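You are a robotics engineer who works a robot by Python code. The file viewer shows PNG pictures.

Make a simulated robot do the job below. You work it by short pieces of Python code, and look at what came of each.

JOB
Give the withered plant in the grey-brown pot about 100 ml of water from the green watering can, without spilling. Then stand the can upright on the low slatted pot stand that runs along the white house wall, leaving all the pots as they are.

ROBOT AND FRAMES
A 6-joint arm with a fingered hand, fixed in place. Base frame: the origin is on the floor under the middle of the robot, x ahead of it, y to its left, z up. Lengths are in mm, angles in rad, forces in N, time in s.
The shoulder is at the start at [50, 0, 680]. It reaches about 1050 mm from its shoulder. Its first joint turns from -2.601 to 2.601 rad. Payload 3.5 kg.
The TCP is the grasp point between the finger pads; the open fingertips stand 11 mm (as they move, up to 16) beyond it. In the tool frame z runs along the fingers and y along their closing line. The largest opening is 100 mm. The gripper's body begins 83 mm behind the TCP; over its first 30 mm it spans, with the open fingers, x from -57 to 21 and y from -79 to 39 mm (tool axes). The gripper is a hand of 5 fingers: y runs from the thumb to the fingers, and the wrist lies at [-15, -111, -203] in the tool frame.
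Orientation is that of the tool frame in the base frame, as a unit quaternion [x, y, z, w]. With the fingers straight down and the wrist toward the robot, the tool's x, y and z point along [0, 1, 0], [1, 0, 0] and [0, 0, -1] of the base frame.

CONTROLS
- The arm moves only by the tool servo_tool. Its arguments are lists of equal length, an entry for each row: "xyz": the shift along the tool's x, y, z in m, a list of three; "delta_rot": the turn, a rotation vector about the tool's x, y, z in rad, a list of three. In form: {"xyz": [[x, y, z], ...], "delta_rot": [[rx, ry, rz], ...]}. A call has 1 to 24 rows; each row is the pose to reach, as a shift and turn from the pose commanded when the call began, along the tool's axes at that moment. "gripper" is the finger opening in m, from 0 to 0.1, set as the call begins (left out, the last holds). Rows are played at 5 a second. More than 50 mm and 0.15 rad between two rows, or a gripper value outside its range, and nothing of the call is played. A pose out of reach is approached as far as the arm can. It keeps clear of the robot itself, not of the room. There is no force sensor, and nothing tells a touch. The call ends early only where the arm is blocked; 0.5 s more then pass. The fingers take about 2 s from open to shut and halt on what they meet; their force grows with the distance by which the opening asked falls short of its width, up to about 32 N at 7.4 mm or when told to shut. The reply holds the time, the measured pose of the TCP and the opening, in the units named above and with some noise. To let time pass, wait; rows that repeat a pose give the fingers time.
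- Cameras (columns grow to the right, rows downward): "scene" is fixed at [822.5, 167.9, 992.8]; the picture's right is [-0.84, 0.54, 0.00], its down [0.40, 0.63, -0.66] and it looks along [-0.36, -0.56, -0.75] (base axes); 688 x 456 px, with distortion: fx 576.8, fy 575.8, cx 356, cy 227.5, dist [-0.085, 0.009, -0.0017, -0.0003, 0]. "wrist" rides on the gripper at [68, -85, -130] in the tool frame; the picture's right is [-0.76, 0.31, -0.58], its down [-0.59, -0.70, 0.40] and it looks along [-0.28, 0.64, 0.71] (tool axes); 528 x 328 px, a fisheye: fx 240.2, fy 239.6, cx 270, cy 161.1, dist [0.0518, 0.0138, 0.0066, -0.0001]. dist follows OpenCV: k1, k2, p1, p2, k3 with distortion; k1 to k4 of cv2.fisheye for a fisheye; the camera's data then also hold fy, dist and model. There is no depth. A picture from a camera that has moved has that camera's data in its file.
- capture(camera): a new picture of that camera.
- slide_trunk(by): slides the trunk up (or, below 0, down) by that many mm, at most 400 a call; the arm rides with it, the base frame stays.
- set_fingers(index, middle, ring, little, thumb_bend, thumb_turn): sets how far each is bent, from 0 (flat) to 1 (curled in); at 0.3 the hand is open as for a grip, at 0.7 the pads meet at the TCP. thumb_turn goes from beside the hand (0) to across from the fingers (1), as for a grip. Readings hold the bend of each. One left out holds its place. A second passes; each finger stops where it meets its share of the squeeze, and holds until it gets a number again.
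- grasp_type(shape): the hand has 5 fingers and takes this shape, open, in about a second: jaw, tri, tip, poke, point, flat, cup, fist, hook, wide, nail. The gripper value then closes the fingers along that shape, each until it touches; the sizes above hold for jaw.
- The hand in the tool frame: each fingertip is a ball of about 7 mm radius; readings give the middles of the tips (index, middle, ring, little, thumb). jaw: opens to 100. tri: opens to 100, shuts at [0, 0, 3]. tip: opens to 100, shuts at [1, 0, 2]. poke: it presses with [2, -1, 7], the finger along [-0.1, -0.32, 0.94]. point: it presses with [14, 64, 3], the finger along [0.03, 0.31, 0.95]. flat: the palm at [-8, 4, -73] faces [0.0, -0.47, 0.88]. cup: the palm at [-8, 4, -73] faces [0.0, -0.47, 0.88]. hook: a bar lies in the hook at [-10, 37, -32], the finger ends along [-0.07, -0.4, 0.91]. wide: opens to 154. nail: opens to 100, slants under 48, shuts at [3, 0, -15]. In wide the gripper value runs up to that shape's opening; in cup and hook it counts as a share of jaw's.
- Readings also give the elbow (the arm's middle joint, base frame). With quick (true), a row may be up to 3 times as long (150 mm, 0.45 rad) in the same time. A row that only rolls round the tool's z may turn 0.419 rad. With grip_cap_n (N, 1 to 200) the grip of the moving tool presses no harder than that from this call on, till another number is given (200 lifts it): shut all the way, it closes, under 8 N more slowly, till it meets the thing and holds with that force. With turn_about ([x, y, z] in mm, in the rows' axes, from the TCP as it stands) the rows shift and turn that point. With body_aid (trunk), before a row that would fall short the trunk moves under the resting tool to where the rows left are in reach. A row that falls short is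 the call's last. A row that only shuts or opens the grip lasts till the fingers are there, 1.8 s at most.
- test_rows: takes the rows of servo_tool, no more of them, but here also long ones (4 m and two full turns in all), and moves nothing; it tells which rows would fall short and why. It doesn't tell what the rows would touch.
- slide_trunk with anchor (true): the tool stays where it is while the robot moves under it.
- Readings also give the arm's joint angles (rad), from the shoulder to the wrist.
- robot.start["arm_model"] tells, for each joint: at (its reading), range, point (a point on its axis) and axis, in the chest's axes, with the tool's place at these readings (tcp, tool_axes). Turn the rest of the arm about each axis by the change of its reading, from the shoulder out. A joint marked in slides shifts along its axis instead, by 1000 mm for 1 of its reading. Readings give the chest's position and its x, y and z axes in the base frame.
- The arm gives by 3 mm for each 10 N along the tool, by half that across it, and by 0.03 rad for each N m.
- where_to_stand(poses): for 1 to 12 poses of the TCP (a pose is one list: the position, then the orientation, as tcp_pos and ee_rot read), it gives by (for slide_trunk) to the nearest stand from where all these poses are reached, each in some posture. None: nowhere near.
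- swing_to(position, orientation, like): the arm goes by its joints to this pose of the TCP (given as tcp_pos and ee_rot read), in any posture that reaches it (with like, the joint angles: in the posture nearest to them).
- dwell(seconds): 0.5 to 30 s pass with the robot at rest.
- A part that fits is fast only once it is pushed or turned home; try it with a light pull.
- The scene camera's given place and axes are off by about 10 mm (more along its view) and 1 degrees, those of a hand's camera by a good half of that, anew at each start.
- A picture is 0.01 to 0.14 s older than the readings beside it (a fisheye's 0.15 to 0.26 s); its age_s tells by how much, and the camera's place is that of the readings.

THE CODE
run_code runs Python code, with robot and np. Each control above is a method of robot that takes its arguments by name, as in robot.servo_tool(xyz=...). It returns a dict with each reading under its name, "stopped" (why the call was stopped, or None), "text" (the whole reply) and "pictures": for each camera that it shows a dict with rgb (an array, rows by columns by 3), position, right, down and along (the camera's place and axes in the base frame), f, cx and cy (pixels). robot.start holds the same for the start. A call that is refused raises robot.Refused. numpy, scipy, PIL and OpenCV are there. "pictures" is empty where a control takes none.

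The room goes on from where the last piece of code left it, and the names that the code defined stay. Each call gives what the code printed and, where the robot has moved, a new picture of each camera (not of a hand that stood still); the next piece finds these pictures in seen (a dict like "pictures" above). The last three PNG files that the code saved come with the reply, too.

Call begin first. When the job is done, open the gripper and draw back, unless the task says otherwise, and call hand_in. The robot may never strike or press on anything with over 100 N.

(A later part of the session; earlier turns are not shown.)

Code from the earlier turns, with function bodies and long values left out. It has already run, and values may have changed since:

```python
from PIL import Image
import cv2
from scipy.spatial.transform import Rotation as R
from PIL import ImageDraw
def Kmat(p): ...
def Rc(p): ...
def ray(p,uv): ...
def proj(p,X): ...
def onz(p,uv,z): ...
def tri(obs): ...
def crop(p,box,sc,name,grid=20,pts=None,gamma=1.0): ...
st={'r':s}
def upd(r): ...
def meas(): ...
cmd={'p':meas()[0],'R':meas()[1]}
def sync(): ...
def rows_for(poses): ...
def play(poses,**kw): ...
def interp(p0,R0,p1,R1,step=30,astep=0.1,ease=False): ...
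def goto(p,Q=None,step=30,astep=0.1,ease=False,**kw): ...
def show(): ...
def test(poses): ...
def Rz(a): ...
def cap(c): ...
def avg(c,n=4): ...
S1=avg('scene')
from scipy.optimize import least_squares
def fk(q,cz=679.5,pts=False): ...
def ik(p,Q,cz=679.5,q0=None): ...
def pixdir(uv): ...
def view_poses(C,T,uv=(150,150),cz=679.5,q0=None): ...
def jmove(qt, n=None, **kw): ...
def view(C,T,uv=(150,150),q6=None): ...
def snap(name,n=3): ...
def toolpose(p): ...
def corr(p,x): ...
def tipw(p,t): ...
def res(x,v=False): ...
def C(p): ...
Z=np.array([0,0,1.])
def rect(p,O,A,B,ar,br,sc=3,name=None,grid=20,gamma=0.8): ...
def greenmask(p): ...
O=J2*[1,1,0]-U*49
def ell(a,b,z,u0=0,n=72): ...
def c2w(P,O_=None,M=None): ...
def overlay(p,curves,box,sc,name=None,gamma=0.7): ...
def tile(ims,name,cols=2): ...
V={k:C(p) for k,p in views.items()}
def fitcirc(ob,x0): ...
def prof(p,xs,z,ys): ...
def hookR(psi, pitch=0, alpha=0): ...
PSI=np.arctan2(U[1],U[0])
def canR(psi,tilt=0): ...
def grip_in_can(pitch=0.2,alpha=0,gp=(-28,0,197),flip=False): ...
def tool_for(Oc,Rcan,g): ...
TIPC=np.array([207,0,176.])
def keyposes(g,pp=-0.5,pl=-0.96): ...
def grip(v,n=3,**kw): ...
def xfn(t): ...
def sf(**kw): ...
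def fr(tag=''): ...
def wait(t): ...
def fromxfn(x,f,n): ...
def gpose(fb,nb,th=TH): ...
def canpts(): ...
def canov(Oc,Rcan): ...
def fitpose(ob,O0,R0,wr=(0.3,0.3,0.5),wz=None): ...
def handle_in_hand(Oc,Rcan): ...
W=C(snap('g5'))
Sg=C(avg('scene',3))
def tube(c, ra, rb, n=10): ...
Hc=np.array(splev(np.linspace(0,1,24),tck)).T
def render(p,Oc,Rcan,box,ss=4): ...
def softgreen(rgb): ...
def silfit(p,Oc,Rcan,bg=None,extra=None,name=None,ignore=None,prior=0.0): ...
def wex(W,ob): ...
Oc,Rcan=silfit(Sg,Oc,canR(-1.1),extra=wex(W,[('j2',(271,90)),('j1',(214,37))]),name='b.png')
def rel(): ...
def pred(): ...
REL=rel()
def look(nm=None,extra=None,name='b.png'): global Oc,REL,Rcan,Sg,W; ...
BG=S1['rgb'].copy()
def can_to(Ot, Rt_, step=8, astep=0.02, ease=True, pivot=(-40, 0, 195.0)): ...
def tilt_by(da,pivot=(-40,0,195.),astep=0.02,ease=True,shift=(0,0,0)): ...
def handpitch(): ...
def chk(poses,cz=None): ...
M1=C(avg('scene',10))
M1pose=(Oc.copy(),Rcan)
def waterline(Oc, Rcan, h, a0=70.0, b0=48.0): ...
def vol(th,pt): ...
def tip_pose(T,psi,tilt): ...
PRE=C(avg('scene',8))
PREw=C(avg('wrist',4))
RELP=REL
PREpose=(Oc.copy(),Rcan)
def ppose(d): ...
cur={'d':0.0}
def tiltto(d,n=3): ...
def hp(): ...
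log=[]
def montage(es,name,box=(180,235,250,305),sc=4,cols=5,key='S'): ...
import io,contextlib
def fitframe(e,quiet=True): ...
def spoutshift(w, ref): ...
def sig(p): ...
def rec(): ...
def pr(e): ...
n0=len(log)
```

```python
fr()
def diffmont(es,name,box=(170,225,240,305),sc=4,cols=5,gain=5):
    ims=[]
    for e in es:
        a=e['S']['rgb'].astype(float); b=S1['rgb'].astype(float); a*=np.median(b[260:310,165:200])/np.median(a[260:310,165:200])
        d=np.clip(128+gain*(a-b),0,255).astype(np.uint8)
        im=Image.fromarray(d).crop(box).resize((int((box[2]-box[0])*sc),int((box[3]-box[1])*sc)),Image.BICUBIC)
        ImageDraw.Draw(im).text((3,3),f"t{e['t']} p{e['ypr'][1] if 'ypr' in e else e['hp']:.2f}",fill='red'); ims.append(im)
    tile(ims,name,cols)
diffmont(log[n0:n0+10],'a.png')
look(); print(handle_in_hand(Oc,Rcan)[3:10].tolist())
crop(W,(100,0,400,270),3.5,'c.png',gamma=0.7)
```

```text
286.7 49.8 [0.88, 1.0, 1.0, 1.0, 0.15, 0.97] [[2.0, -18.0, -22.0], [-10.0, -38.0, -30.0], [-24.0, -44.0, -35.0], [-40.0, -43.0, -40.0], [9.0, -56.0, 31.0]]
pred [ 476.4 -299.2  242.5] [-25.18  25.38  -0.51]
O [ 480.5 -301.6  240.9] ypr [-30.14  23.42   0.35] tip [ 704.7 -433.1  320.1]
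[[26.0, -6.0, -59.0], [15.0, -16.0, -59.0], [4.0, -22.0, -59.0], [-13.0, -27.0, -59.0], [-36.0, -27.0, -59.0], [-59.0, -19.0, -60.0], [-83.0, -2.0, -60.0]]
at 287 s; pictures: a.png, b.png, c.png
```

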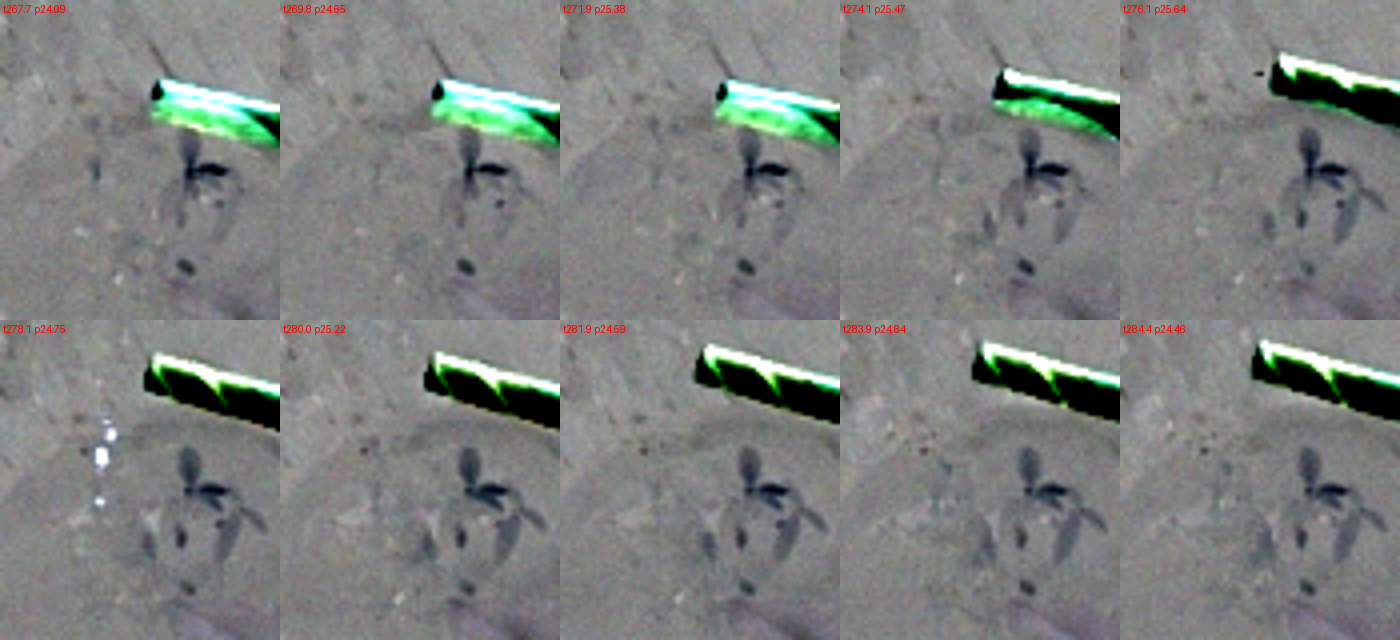

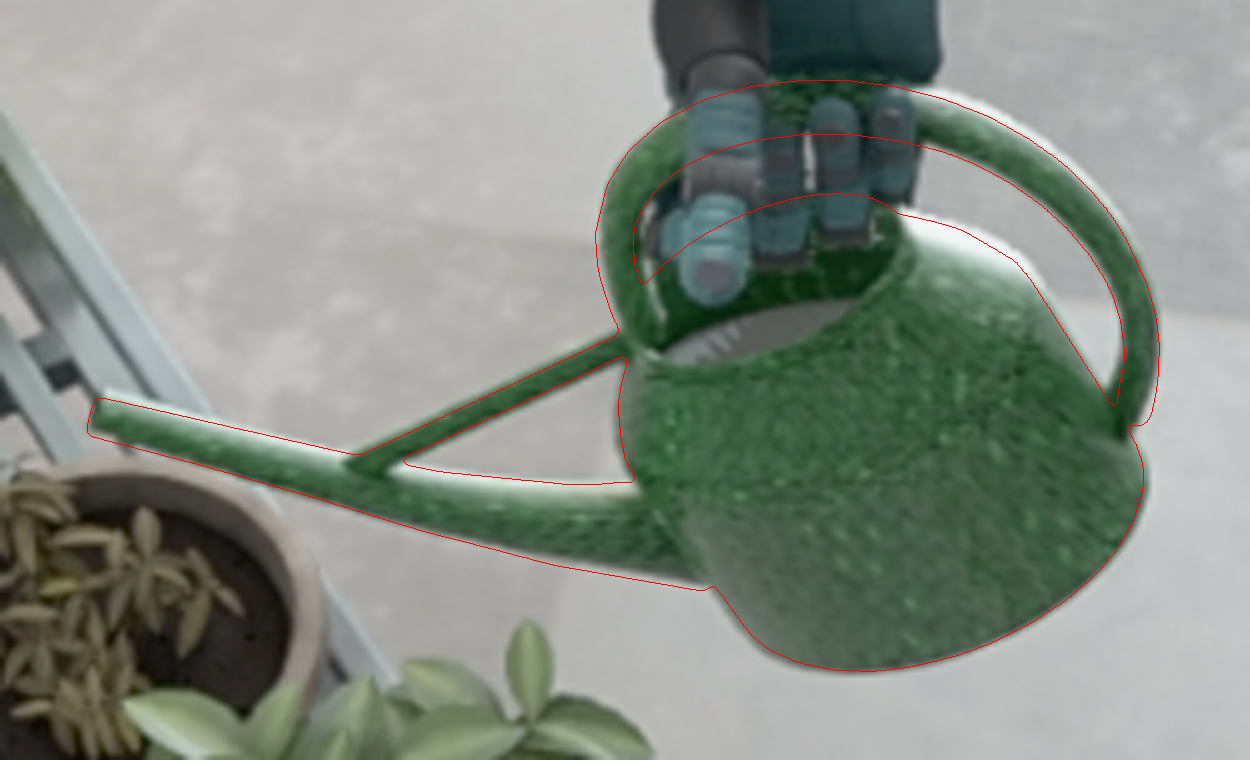

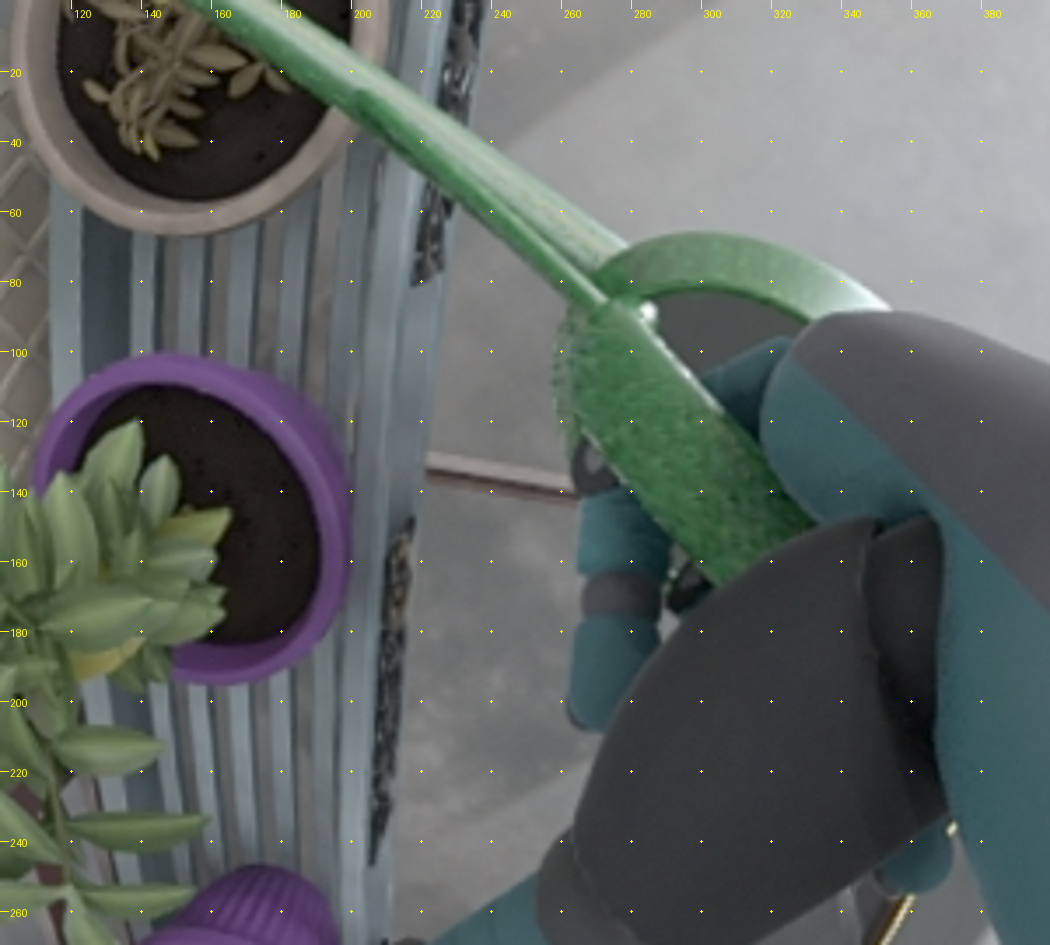

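```python
T=Oc+Rcan.apply(TIPC)
path=can_to(*tip_pose(T+[0,10,22],-30,15),step=5,astep=0.015,pivot=TIPC); play(path); wait(1); look(); fr()
path=can_to(*tip_pose([640,-430,350],-40,11),step=10,astep=0.03); play(path)
path=can_to(M1pose[0],M1pose[1],step=10,astep=0.03); print(chk(path)); play(path); wait(2); look(); fr()
def wlpts(p,Oc,Rcan,h):
    wl=proj(p,waterline(Oc,Rcan,h)); rim=proj(p,Oc+Rcan.apply(ell(42,28,135))).astype(np.float32)
    far=(waterline(Oc,Rcan,h)-Oc)@Rcan.apply([0,1,0])<0
    wl=wl[far]; wl=wl[np.argsort(wl[:,0])]; pts=[]; img=p['rgb'].astype(float); ch=(img[...,0]+img[...,2])/2
    for x in range(int(wl[0,0])+1,int(wl[-1,0])):
        y=np.interp(x,wl[:,0],wl[:,1])
        if cv2.pointPolygonTest(rim,(float(x),float(y)),True)<4.5: continue
        y0=int(round(y)); col=ch[y0-4:y0+5,x]; lo,hi=col[:2].mean(),col[-2:].mean()
        if lo<25 and 35<hi<90: pts.append((x,y0+4.5-np.clip((col-lo)/(hi-lo),0,1).sum()))
    return np.array(pts)
def level(p,Oc,Rcan,h=70,name=None):
    for _ in range(3):
        pts=wlpts(p,Oc,Rcan,h)
        def f(hh):
            Wl=waterline(Oc,Rcan,hh[0]); wl=proj(p,Wl)[(Wl-Oc)@Rcan.apply([0,1,0])<0]; wl=wl[np.argsort(wl[:,0])]
            return np.interp(pts[:,0],wl[:,0],wl[:,1])-pts[:,1]
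        o=least_squares(f,[h],loss='soft_l1',f_scale=.3); h=o.x[0]
    c=proj(p,Oc+Rcan.apply([0,0,135])).astype(int); box=(c[0]-45,c[1]-35,c[0]+45,c[1]+35)
    im=overlay(p,[(waterline(Oc,Rcan,h),'cyan'),(Oc+Rcan.apply(ell(45,31,135)),'magenta')],box,7,name,gamma=0.6)
    print('level',round(h,2),'n',len(pts),'rms',o.fun.std().round(2),'vol',round(vol(Rcan.as_euler('ZYX')[1],(0,h)))); return im
M2=C(avg('scene',10)); M2pose=(Oc.copy(),Rcan)
tile([level(M1,*M1pose),level(M2,*M2pose),level(PRE,*PREpose),level(V['S'],O,canR(PSI))],'a.png')
```

```text
pred [ 489.3 -299.4  225.2] [-30.23  15.16  -0.02]
O [ 488.  -298.1  227.5] ypr [-29.92  15.94  -0.24] tip [ 702.8 -420.8  339.9]
 291.2 50.2 [0.88, 1.0, 1.0, 1.0, 0.17, 0.97] [[2.0, -18.0, -22.0], [-10.0, -38.0, -30.0], [-24.0, -44.0, -35.0], [-40.0, -43.0, -40.0], [9.0, -56.0, 31.0]]
    ([0.74, 0.86, 0.0, 0.12, 0.71, -0.74, 0.98], np.float64(0.0))
    ([0.73, 0.85, 0.0, 0.11, 0.72, -0.71, 1.01], np.float64(0.0))
    ([0.71, 0.83, 0.0, 0.11, 0.73, -0.65, 1.06], np.float64(0.0))
    ([0.69, 0.8, 0.0, 0.1, 0.75, -0.57, 1.13], np.float64(0.0))
    ([0.66, 0.78, 0.0, 0.1, 0.77, -0.5, 1.19], np.float64(0.0))
    ([0.64, 0.76, 0.0, 0.1, 0.77, -0.46, 1.24], np.float64(0.0))
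    ([0.64, 0.76, 0.0, 0.09, 0.77, -0.45, 1.24], np.float64(0.0))
0.0
pred [ 447.2 -238.   187.4] [-57.99  10.09  -0.41]
O [ 444.5 -237.7  186.1] ypr [-57.49  10.91  -0.12] tip [ 571.9 -437.   319.8]
 299.8 49.4 [0.88, 1.0, 1.0, 1.0, 0.09, 0.96] [[2.0, -20.0, -22.0], [-10.0, -38.0, -30.0], [-24.0, -44.0, -35.0], [-40.0, -43.0, -40.0], [9.0, -56.0, 31.0]]
level 70.5 n 28 rms 0.09 vol 736
level 69.96 n 21 rms 0.26 vol 731
level 72.19 n 32 rms 0.48 vol 760
level 72.73 n 22 rms 0.15 vol 749
at 300 s; pictures: scene, wrist, b.png, a.png
```

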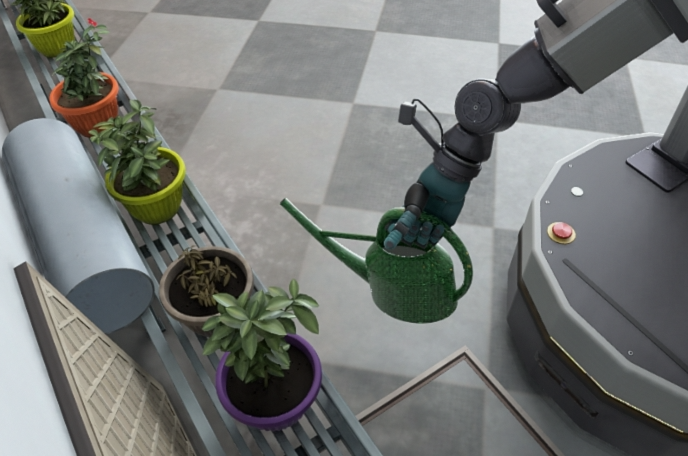

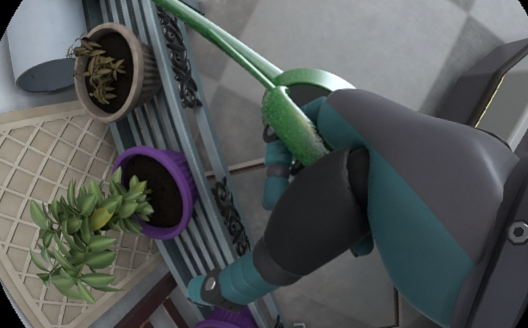

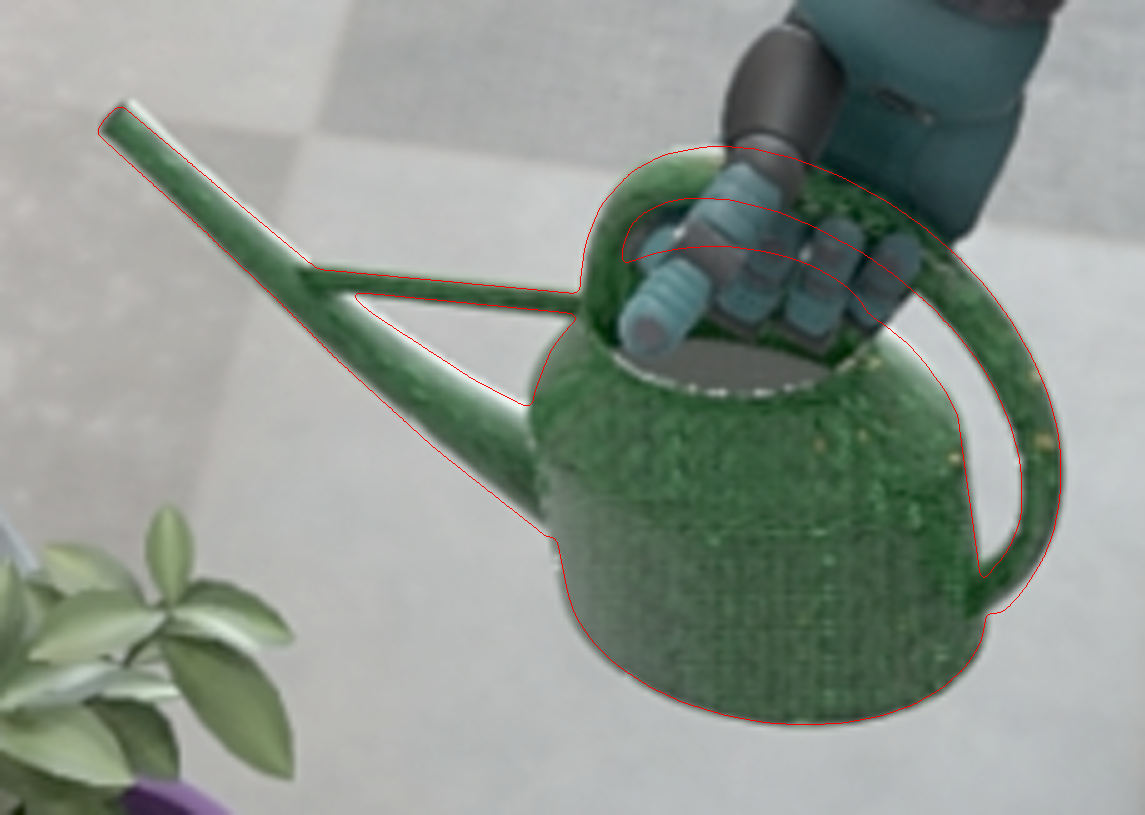

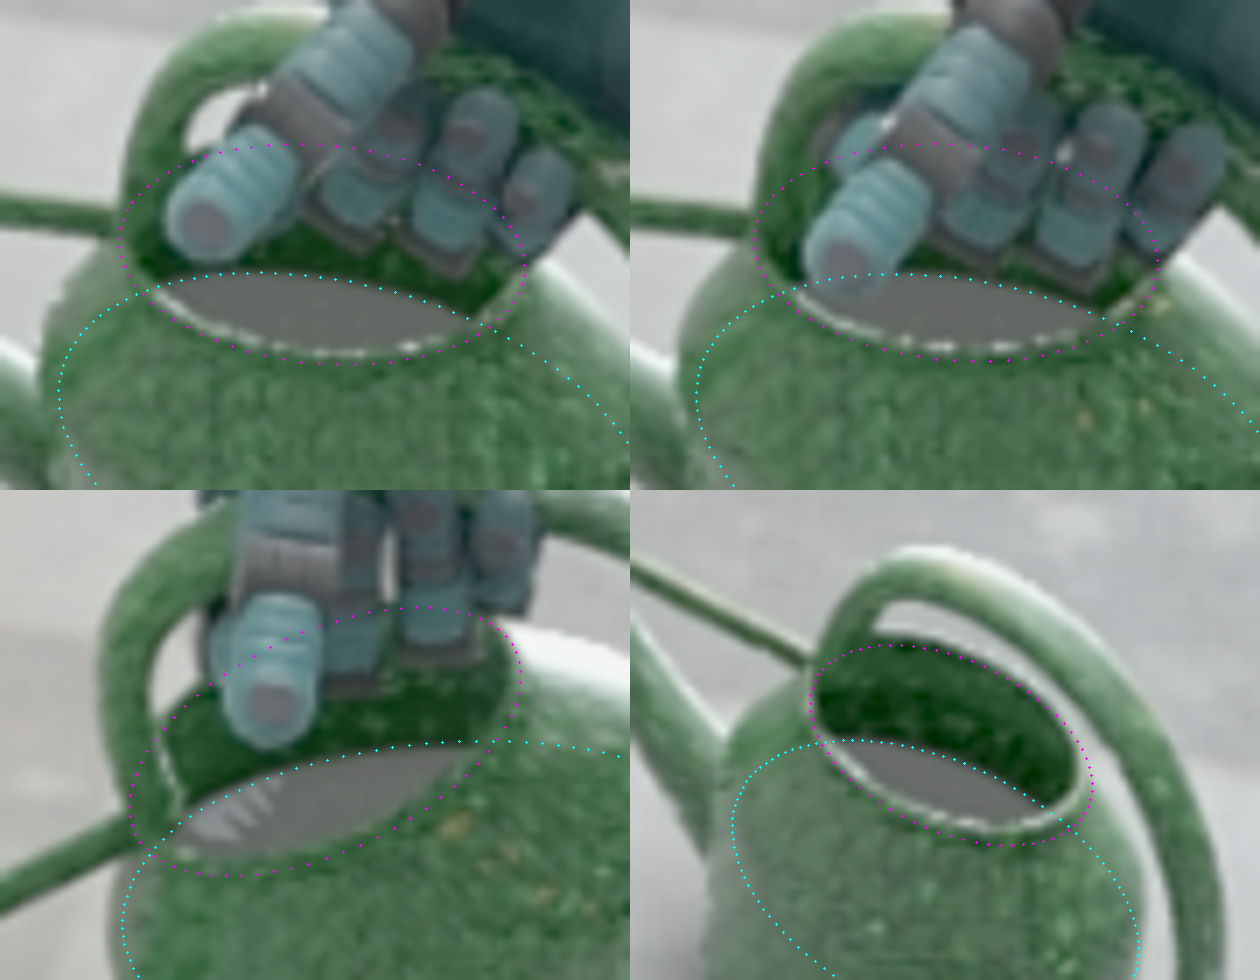

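```python
path=can_to(np.array([465,-365,190.]),canR(np.radians(-60),np.radians(6)),step=12,astep=0.03); print(chk(path)); play(path)
upd(robot.slide_trunk(by=-150)); sync(); show(); wait(1); look()
path=can_to(np.array([465,-365,25.]),canR(np.radians(-60),np.radians(0)),step=4,astep=0.015); print(chk(path)); play(path); show(); wait(1.5); look(); fr()
print(handle_in_hand(Oc,Rcan)[3:10].tolist())
```

```text
([0.64, 0.76, 0.0, 0.1, 0.77, -0.45, 1.24], np.float64(0.0))
    ([0.65, 0.76, 0.0, 0.1, 0.77, -0.45, 1.23], np.float64(0.0))
    ([0.68, 0.77, 0.0, 0.1, 0.77, -0.46, 1.22], np.float64(0.0))
    ([0.71, 0.79, 0.0, 0.11, 0.77, -0.47, 1.19], np.float64(0.0))
    ([0.74, 0.8, 0.0, 0.12, 0.77, -0.48, 1.17], np.float64(0.0))
    ([0.77, 0.82, 0.0, 0.13, 0.77, -0.49, 1.15], np.float64(0.0))
    ([0.79, 0.83, 0.0, 0.14, 0.77, -0.49, 1.14], np.float64(0.0))
    ([0.8, 0.83, 0.0, 0.14, 0.78, -0.5, 1.13], np.float64(0.0))
    ([0.8, 0.84, 0.0, 0.14, 0.78, -0.5, 1.13], np.float64(0.0))
0.0
t 305.5 tcp [ 522.3 -342.9  219.8] err [0. 0. 0.] rot err [0. 0. 0.] open 49.7 q [0.806, 0.829, 0.0, 0.145, 0.785, -0.492, 1.114] chest z 815.5
pred [ 465.8 -366.4   40.9] [-59.82   5.87  -0.02]
O [ 460.3 -365.5   37.2] ypr [-59.85   7.56  -0.52] tip [ 576.4 -562.1  184.4]
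    ([0.8, 0.83, 0.0, 0.14, 0.79, -0.49, 1.11], np.float64(0.0))
    ([0.8, 0.82, 0.0, 0.14, 0.81, -0.48, 1.09], np.float64(0.0))
    ([0.8, 0.81, 0.0, 0.14, 0.85, -0.45, 1.05], np.float64(0.0))
    ([0.79, 0.8, 0.0, 0.14, 0.9, -0.42, 0.98], np.float64(0.0))
    ([0.79, 0.78, 0.0, 0.14, 0.98, -0.39, 0.91], np.float64(0.0))
    ([0.78, 0.77, 0.0, 0.13, 1.05, -0.36, 0.83], np.float64(0.0))
    ([0.78, 0.76, 0.0, 0.13, 1.1, -0.34, 0.77], np.float64(0.0))
    ([0.78, 0.75, 0.0, 0.13, 1.12, -0.34, 0.75], np.float64(0.0))
    ([0.78, 0.75, 0.0, 0.13, 1.12, -0.34, 0.75], np.float64(0.0))
0.0
t 310.1 tcp [ 514.  -322.4  207.9] err [ 0.471  0.112 -0.274] rot err [ 0.005  0.005 -0.002] open 49.8 q [0.778, 0.752, 0.0, 0.133, 1.107, -0.344, 0.77] chest z 815.4
pred [ 464.4 -363.9   25.1] [-60.1    0.36  -0.1 ]
O [ 459.7 -358.7   23.7] ypr [-59.78   2.1   -0.22] tip [ 567.7 -542.7  192. ]
 311.6 49.7 [0.88, 1.0, 1.0, 1.0, 0.19, 0.98] [[3.0, -19.0, -21.0], [-10.0, -38.0, -30.0], [-24.0, -44.0, -35.0], [-41.0, -43.0, -42.0], [9.0, -56.0, 31.0]]
[[26.0, 2.0, -64.0], [16.0, -10.0, -64.0], [6.0, -17.0, -64.0], [-11.0, -23.0, -65.0], [-34.0, -25.0, -65.0], [-58.0, -19.0, -66.0], [-82.0, -5.0, -67.0]]
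at 312 s; pictures: scene, wrist, b.png
```

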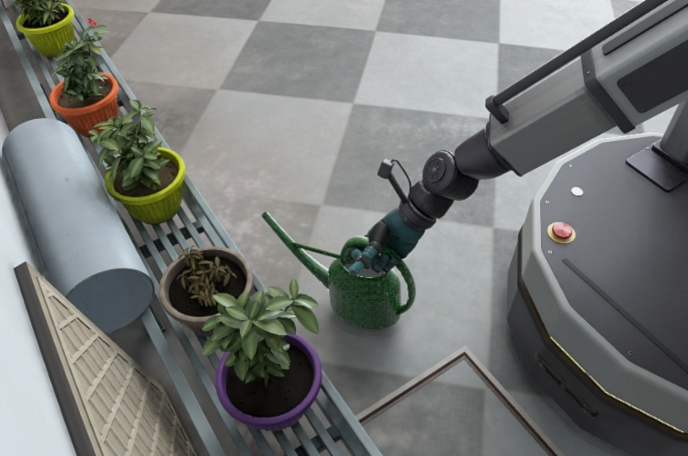

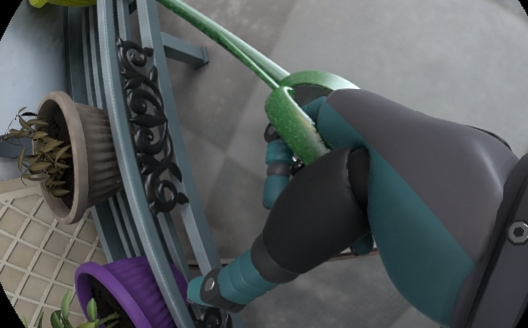

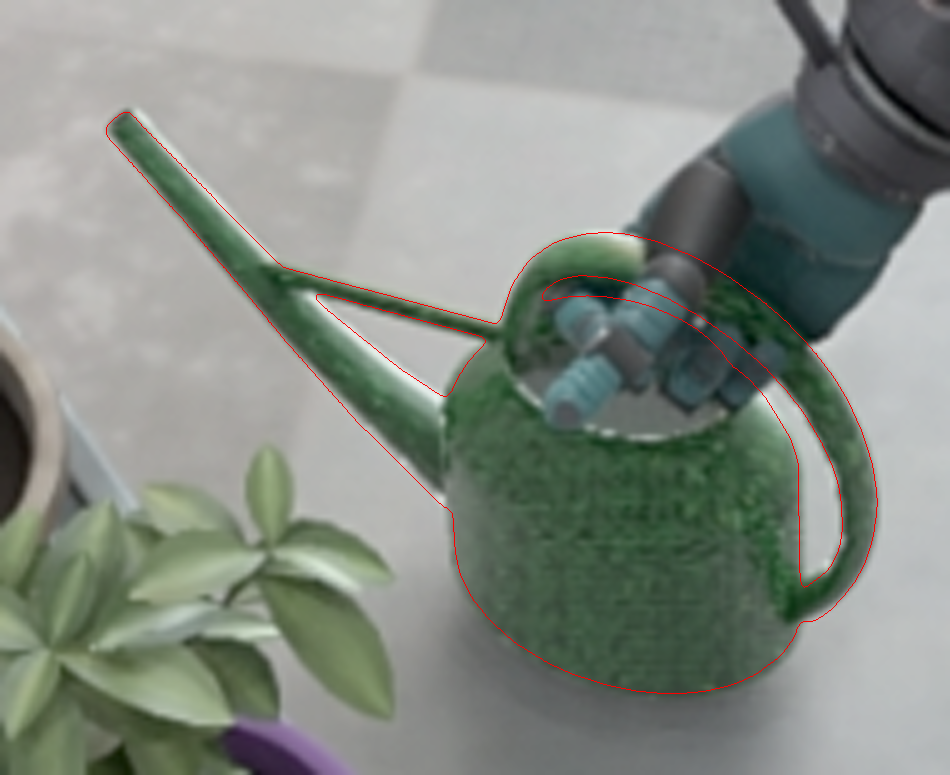

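```python
def look(name='b.png',prior=True,zprior=None):
    global W,Sg,Oc,Rcan,REL
    W=C(avg('wrist',2));Sg=C(avg('scene',3))
    Op,Rp=pred(); print('pred',Op.round(1),Rp.as_euler('ZYX',degrees=True).round(2))
    mp,mR=meas(); Hs=np.c_[Hc[:,0],np.zeros(len(Hc)),Hc[:,1]]
    def exx(On,Rn):
        r=[]
        if prior:
            t=mR.inv().apply(On+Rn.apply(Hs)-mp); x=t[:,0]; f=.882*t[:,1]+.471*t[:,2]; n=-.471*t[:,1]+.882*t[:,2]
            k=np.argmax(x); kk=np.argmin(x); xs=x[k:kk][::-1]
            r+=[(np.interp(-25,xs,n[k:kk][::-1])+58)*1.0,(np.interp(-41,xs,f[k:kk][::-1])+25.5)*0.7]
        if zprior is not None: r+=[(On[2]-zprior)*2]+list(Rn.apply(Z)[:2]*200)
        return np.array(r)
    Oc,Rcan=silfit(Sg,Op,Rp,bg=BG,extra=exx,name=name); REL=rel()
look(); print(handle_in_hand(Oc,Rcan)[3:10].tolist())
w0=W
for dz in (15,4,4,4,3):
    goto(cmd['p']-[0,0,dz],step=3,ease=True); wait(0.5); print(spoutshift(cap('wrist'),w0)); fr()
look(prior=False,zprior=0); print(handle_in_hand(Oc,Rcan)[3:10].tolist())
```

```text
pred [ 459.7 -358.7   23.7] [-59.78   2.1   -0.22]
O [ 460.5 -356.6   27.8] ypr [-60.09   2.22  -0.94] tip [ 569.6 -540.4  195.6]
[[27.0, -2.0, -59.0], [16.0, -14.0, -60.0], [7.0, -21.0, -60.0], [-10.0, -27.0, -60.0], [-33.0, -29.0, -61.0], [-57.0, -23.0, -62.0], [-82.0, -9.0, -63.0]]
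t 313.6 tcp [ 513.  -323.1  194. ] err [-0.529 -0.588  0.826] rot err [ 0.005  0.005 -0.002] open 49.7 q [0.78, 0.738, 0.0, 0.143, 1.143, -0.339, 0.73] chest z 815.4
[0.  0.2]
 314.1 50.2 [0.88, 1.0, 1.0, 1.0, 0.12, 0.97] [[3.0, -19.0, -21.0], [-10.0, -38.0, -30.0], [-24.0, -44.0, -35.0], [-41.0, -43.0, -42.0], [9.0, -56.0, 31.0]]
t 315.2 tcp [ 513.3 -323.7  188.8] err [-0.229 -1.188 -0.374] rot err [0.006 0.005 0.001] open 49.7 q [0.78, 0.733, 0.0, 0.147, 1.157, -0.337, 0.714] chest z 815.4
[0.4 0. ]
 315.7 50.0 [0.88, 1.0, 1.0, 1.0, 0.12, 0.97] [[3.0, -19.0, -21.0], [-10.0, -38.0, -30.0], [-24.0, -44.0, -35.0], [-41.0, -43.0, -42.0], [9.0, -56.0, 31.0]]
t 316.8 tcp [ 514.  -323.7  186. ] err [ 0.471 -1.188  0.826] rot err [ 0.005  0.002 -0.003] open 49.5 q [0.778, 0.73, 0.0, 0.15, 1.166, -0.333, 0.707] chest z 815.4
[-0.2  0.8]
 317.4 49.9 [0.88, 1.0, 1.0, 1.0, 0.11, 0.96] [[3.0, -19.0, -21.0], [-10.0, -38.0, -30.0], [-24.0, -44.0, -35.0], [-41.0, -43.0, -42.0], [9.0, -56.0, 31.0]]
t 318.6 tcp [ 511.8 -322.6  181.7] err [-1.729 -0.088  0.526] rot err [ 0.005  0.002 -0.003] open 49.9 q [0.778, 0.724, 0.0, 0.152, 1.18, -0.332, 0.691] chest z 815.4
[0.2 0.4]
 319.1 49.6 [0.88, 1.0, 1.0, 1.0, 0.15, 0.97] [[3.0, -19.0, -21.0], [-10.0, -38.0, -30.0], [-24.0, -44.0, -35.0], [-41.0, -43.0, -42.0], [9.0, -56.0, 31.0]]
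t 320.2 tcp [ 511.5 -322.9  180.1] err [-2.029 -0.388  1.926] rot err [-0.004  0.01  -0.005] open 51.4 q [0.775, 0.721, 0.0, 0.152, 1.178, -0.319, 0.693] chest z 815.5
[-1.   0.2]
 320.7 52.4 [0.9, 1.0, 1.0, 0.99, 0.11, 0.96] [[2.0, -20.0, -26.0], [-10.0, -38.0, -30.0], [-24.0, -44.0, -35.0], [-40.0, -41.0, -37.0], [9.0, -56.0, 31.0]]
pred [ 457.  -358.8    0.3] [-60.29   1.91  -1.44]
O [ 461.1 -359.    -0. ] ypr [-59.15   0.91  -0.33] tip [ 569.6 -538.6  172.7]
[[26.0, -3.0, -60.0], [15.0, -14.0, -60.0], [5.0, -21.0, -60.0], [-12.0, -27.0, -61.0], [-34.0, -28.0, -62.0], [-58.0, -22.0, -63.0], [-83.0, -7.0, -64.0]]
at 321 s; pictures: scene, wrist, b.png
```

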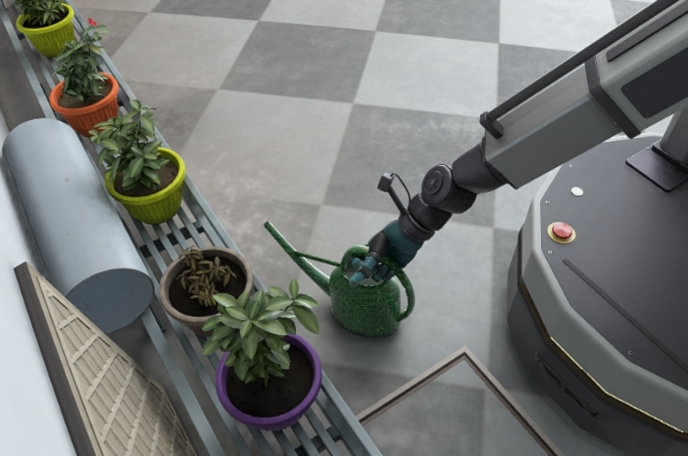

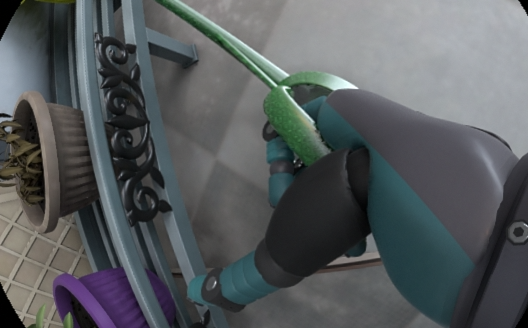

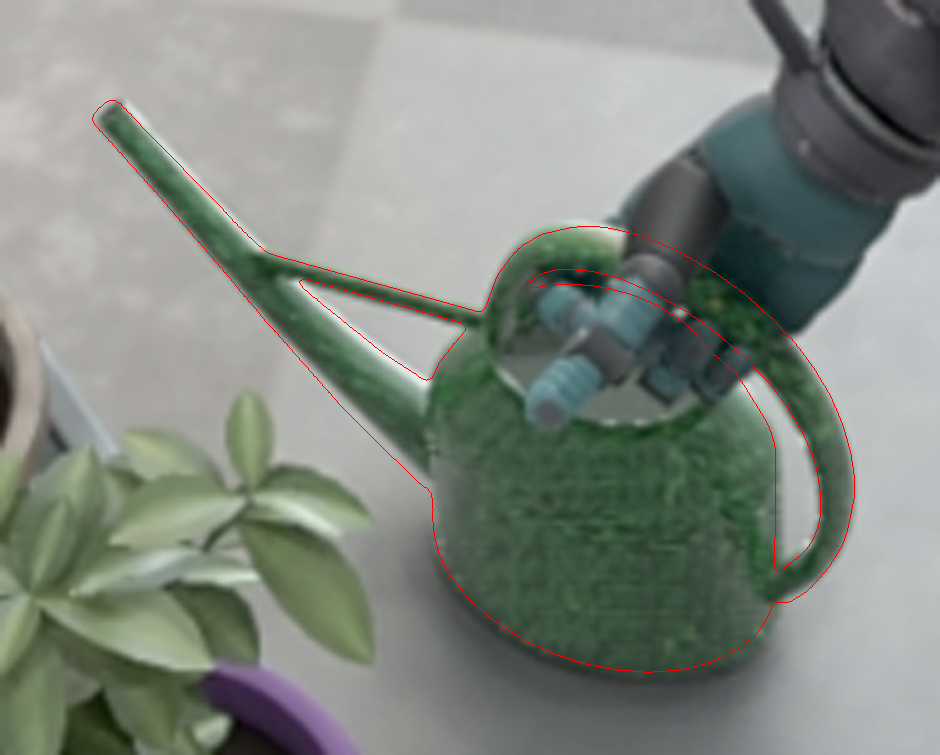

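```python
sf(index=0.8,middle=0.87,ring=0.87,little=0.88); wait(1); fr()
look(prior=False,zprior=0); print(handle_in_hand(Oc,Rcan)[3:10].tolist())
O2=Oc*[1,1,0]; PSI2=Rcan.as_euler('ZYX')[0]
goto(cmd['p']-cmd['R'].apply(fromxfn(0,0,4)),step=2)
GP=np.array([-55,0,186.5])
p1,Q=tool_for(O2,canR(PSI2),gpose(-29,-55,0.71)); print(ik(p1,Q,815),fk(ik(p1,Q,815)[0],815,True)[2]); print(test([(p1,Q)]))
print('move',p1-cmd['p'],np.degrees((Q*cmd['R'].inv()).as_rotvec()))
```

```text
322.9 40.2 [0.82, 0.87, 0.87, 0.89, 0.19, 0.96] [[5.0, -14.0, -6.0], [-10.0, -23.0, -11.0], [-24.0, -28.0, -13.0], [-36.0, -32.0, -20.0], [8.0, -56.0, 31.0]]
pred [ 462.3 -357.9   -2.4] [-59.21   1.07   0.28]
O [ 466.1 -355.2   -0.2] ypr [-55.95   0.3   -0.  ] tip [ 582.5 -527.5  174.7]
[[24.0, -6.0, -53.0], [13.0, -18.0, -55.0], [3.0, -24.0, -56.0], [-14.0, -30.0, -58.0], [-36.0, -31.0, -60.0], [-60.0, -25.0, -62.0], [-84.0, -9.0, -64.0]]
t 323.9 tcp [ 508.9 -324.9  178. ] err [-1.128 -0.457 -0.069] rot err [-0.002  0.007 -0.007] open 40.9 q [0.787, 0.719, 0.0, 0.152, 1.185, -0.325, 0.675] chest z 815.4
(array([ 0.776,  0.663,  0.   ,  0.145,  1.841, -0.311, -0.132]), np.float64(0.03028549185278426)) [ 323.865 -270.155  322.216]
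every row is in reach
fingertips at the last pose, as now bent (base frame): [[492.0, -306.0, 192.0], [476.0, -295.0, 190.0], [467.0, -285.0, 184.0], [454.0, -280.0, 179.0], [508.0, -266.0, 227.0]]
move [-10.103  17.394  -0.522] [-11.329  -5.168   4.994]
at 324 s; pictures: scene, wrist, b.png
```

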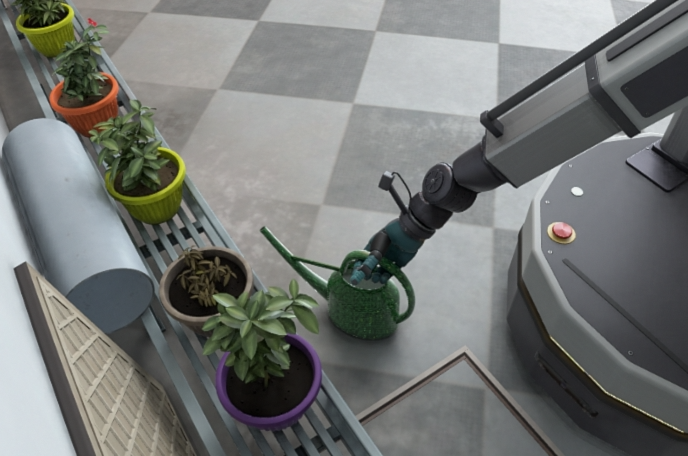

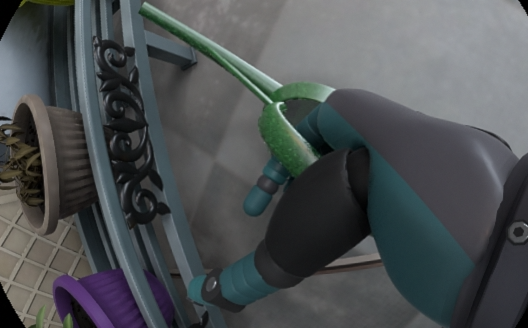

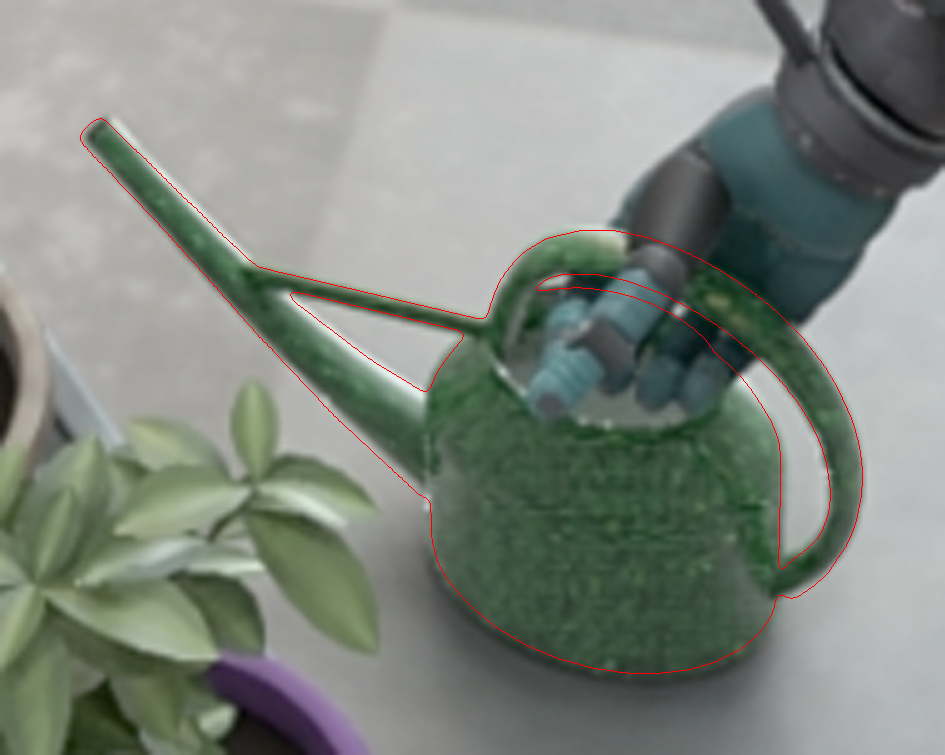

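```python
print(ik(p1,Q,740))
upd(robot.slide_trunk(by=-70,anchor=True)); show(); sync()
goto(p1,Q,step=2,astep=0.025); wait(0.5); fr()
look(prior=False,zprior=0,name='a.png'); print(handle_in_hand(Oc,Rcan)[3:11].tolist())
```

```text
(array([ 0.775,  0.724,  0.   ,  0.088,  1.712, -0.302,  0.012]), np.float64(2.6720005086719037e-15))
t 326.3 tcp [ 509.2 -325.   177.6] err [-0.828 -0.557 -0.469] rot err [ 0.001  0.007 -0.003] open 40.3 q [0.787, 0.801, 0.0, 0.101, 0.99, -0.367, 0.887] chest z 743.3
t 329.0 tcp [ 498.4 -308.   179. ] err [-1.524 -0.952  1.453] rot err [-0.003  0.001  0.002] open 48.9 q [0.78, 0.721, 0.0, 0.089, 1.723, -0.304, -0.005] chest z 743.4
 329.5 42.2 [0.8, 0.87, 0.87, 0.88, 0.21, 0.98] [[5.0, -10.0, -6.0], [-10.0, -23.0, -11.0], [-24.0, -28.0, -13.0], [-37.0, -31.0, -20.0], [9.0, -55.0, 31.0]]
pred [ 476.4 -377.8    6.6] [-50.38 -12.23  -2.58]
O [ 460.4 -347.9   -0.2] ypr [-58.94   0.5   -0.72] tip [ 569.9 -525.4  174. ]
[[29.0, 4.0, -54.0], [21.0, -10.0, -53.0], [12.0, -19.0, -52.0], [-3.0, -28.0, -51.0], [-25.0, -34.0, -51.0], [-50.0, -33.0, -50.0], [-77.0, -23.0, -50.0], [-102.0, -6.0, -50.0]]
at 330 s; pictures: scene, wrist, a.png
```

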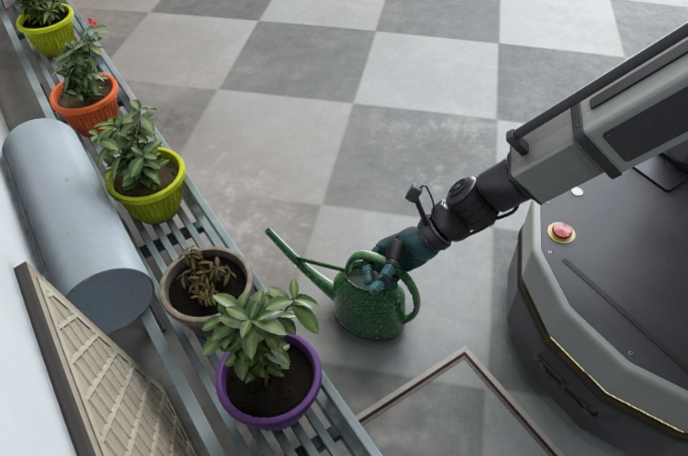

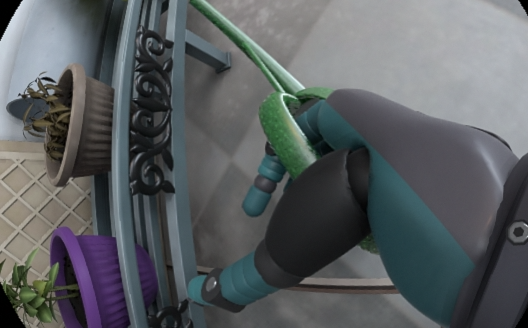

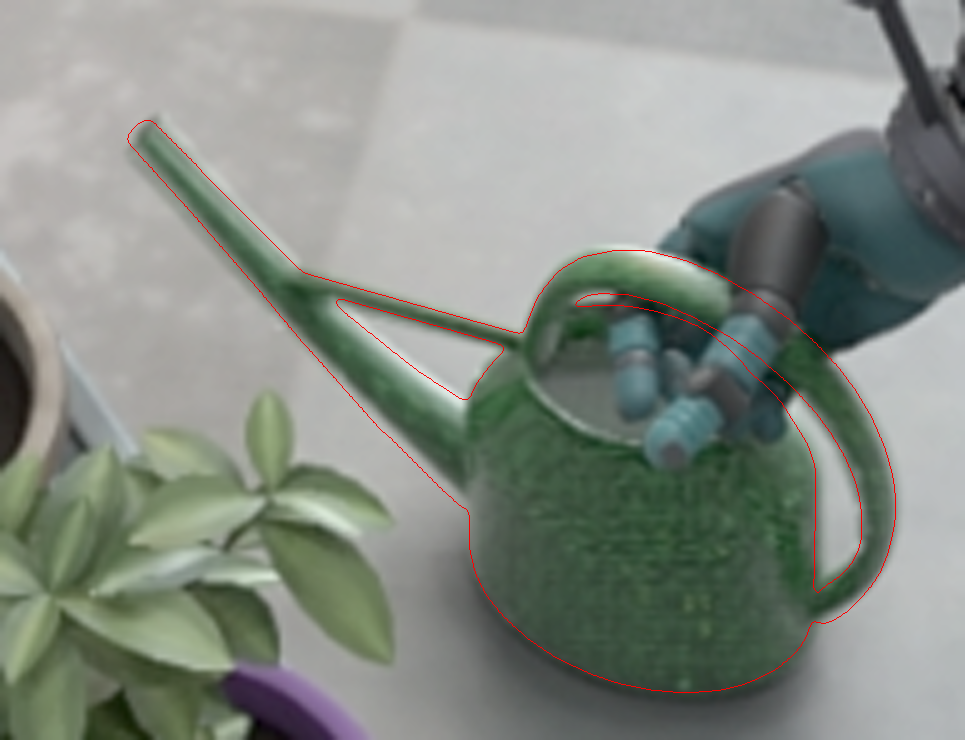

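```python
goto(cmd['p']-cmd['R'].apply(fromxfn(0,4,0)),step=2)
sf(middle=0.9,ring=0.9,little=0.9); wait(0.7); fr()
Oc0,Rc0=Oc,Rcan
goto(cmd['p']-cmd['R'].apply(fromxfn(7,0,0)),step=1.5); wait(1.5)
REL=rel(); look(prior=False,zprior=0,name='a.png'); print(handle_in_hand(Oc,Rcan)[3:11].tolist())
crop(W,(100,0,400,270),3.5,'c.png',gamma=0.7)
```

```text
t 330.8 tcp [ 498.6 -306.3  182.4] err [ 0.135 -1.412  1.82 ] rot err [-0.     0.001  0.001] open 43.2 q [0.777, 0.721, 0.0, 0.087, 1.721, -0.304, 0.002] chest z 743.3
 332.8 51.0 [0.76, 0.9, 0.9, 0.91, 0.13, 0.97] [[9.0, -1.0, -6.0], [-10.0, -28.0, -16.0], [-24.0, -32.0, -17.0], [-37.0, -34.0, -22.0], [10.0, -56.0, 32.0]]
t 334.3 tcp [ 495.  -301.4  176.1] err [-0.492 -0.91   0.083] rot err [-0.001  0.002 -0.002] open 44.6 q [0.773, 0.709, 0.0, 0.086, 1.763, -0.3, -0.042] chest z 743.2
pred [ 460.4 -347.9   -0.2] [-58.94   0.5   -0.72]
O [ 458.  -341.2   -0. ] ypr [-52.29  -1.23   0.07] tip [ 582.1 -502.1  180.4]
[[26.0, -1.0, -53.0], [18.0, -14.0, -54.0], [9.0, -23.0, -55.0], [-7.0, -32.0, -56.0], [-29.0, -37.0, -57.0], [-53.0, -35.0, -58.0], [-80.0, -25.0, -59.0], [-105.0, -7.0, -60.0]]
at 336 s; pictures: scene, wrist, a.png, c.png
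```

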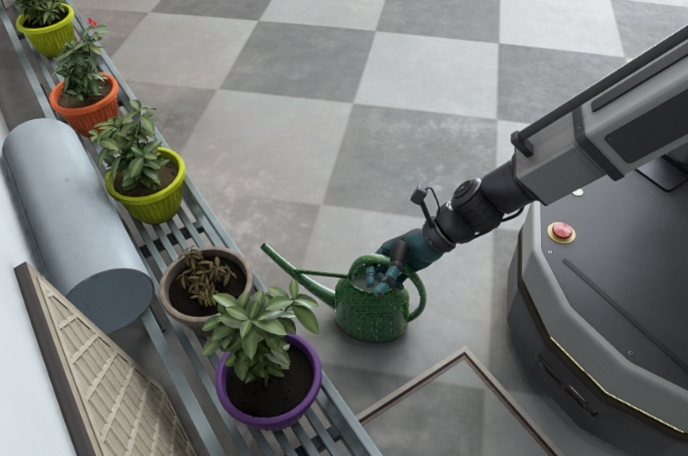

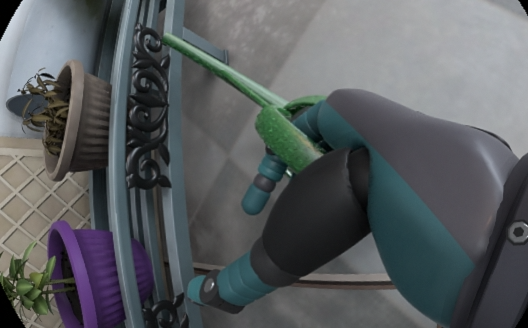

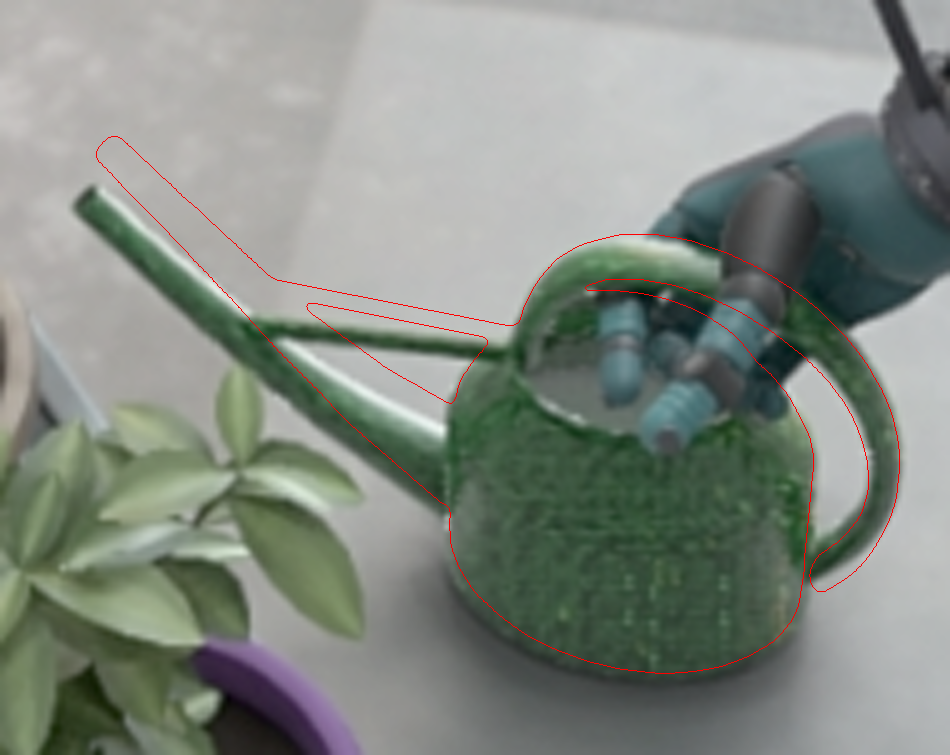

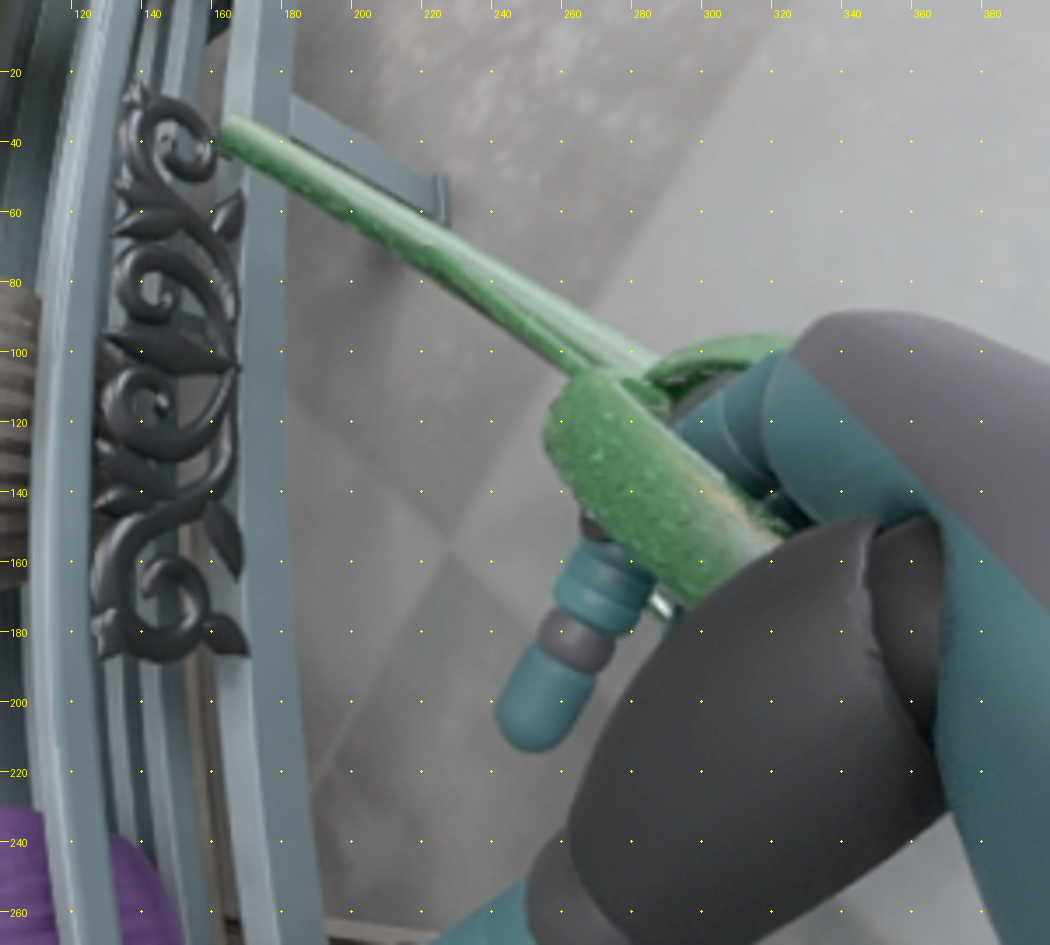

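```python
Oc,Rcan=fitpose([(W,'tip',(165,38)),(W,'j2',(268,106)),(Sg,'tip',(263,245.5)),(Sg,'j2',(347,276)),(Sg,'j1',(296,270))],Oc,Rcan,wr=(0.05,1,1))
Oc,Rcan=silfit(Sg,Oc,Rcan,bg=BG,extra=wex(W,[('tip',(165,38)),('j2',(268,106))]),name='a.png'); REL=rel()
print(handle_in_hand(Oc,Rcan)[3:11].tolist())
mp,mR=meas(); print('rim in hand',xfn(mR.inv().apply(Oc+Rcan.apply(ell(45,31,135,n=12))-mp)).tolist())
for i in range(3): wait(0.5); fr()
overlay(W,canov(Oc,Rcan),(100,0,400,270),3.5,'c.png')
```

```text
O [ 448.257 -326.365   19.232] yaw,pitch,roll [-46.759   6.913   0.392] res [ 0.3 -1.2  1.7  3.3 -3.1  1.2 -0.9 -5.2 -1.3 -0.5  0.   0.1  0.1]
O [ 458.2 -337.3    1.4] ypr [-47.34   0.88  -0.52] tip [ 601.5 -490.4  174.2]
[[29.0, 0.0, -47.0], [22.0, -13.0, -49.0], [13.0, -22.0, -51.0], [-2.0, -31.0, -54.0], [-23.0, -37.0, -57.0], [-48.0, -36.0, -60.0], [-75.0, -26.0, -62.0], [-101.0, -9.0, -64.0]]
rim in hand [[15.0, 67.0, -42.0], [9.0, 62.0, -28.0], [-4.0, 50.0, -19.0], [-22.0, 35.0, -19.0], [-38.0, 20.0, -26.0], [-49.0, 10.0, -40.0], [-51.0, 8.0, -56.0], [-45.0, 13.0, -70.0], [-31.0, 25.0, -79.0], [-14.0, 40.0, -80.0], [2.0, 55.0, -72.0], [13.0, 64.0, -59.0]]
 336.3 43.6 [0.8, 0.9, 0.9, 0.91, 0.18, 0.96] [[6.0, -9.0, -4.0], [-10.0, -28.0, -16.0], [-24.0, -32.0, -17.0], [-37.0, -34.0, -22.0], [9.0, -56.0, 32.0]]
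 336.9 43.6 [0.8, 0.9, 0.9, 0.91, 0.18, 0.96] [[6.0, -9.0, -4.0], [-10.0, -28.0, -16.0], [-24.0, -32.0, -17.0], [-37.0, -34.0, -22.0], [9.0, -56.0, 32.0]]
 337.4 43.6 [0.8, 0.9, 0.9, 0.91, 0.18, 0.96] [[6.0, -9.0, -4.0], [-10.0, -28.0, -16.0], [-24.0, -32.0, -17.0], [-37.0, -34.0, -22.0], [9.0, -56.0, 32.0]]
at 337 s; pictures: scene, wrist, a.png, c.png
```

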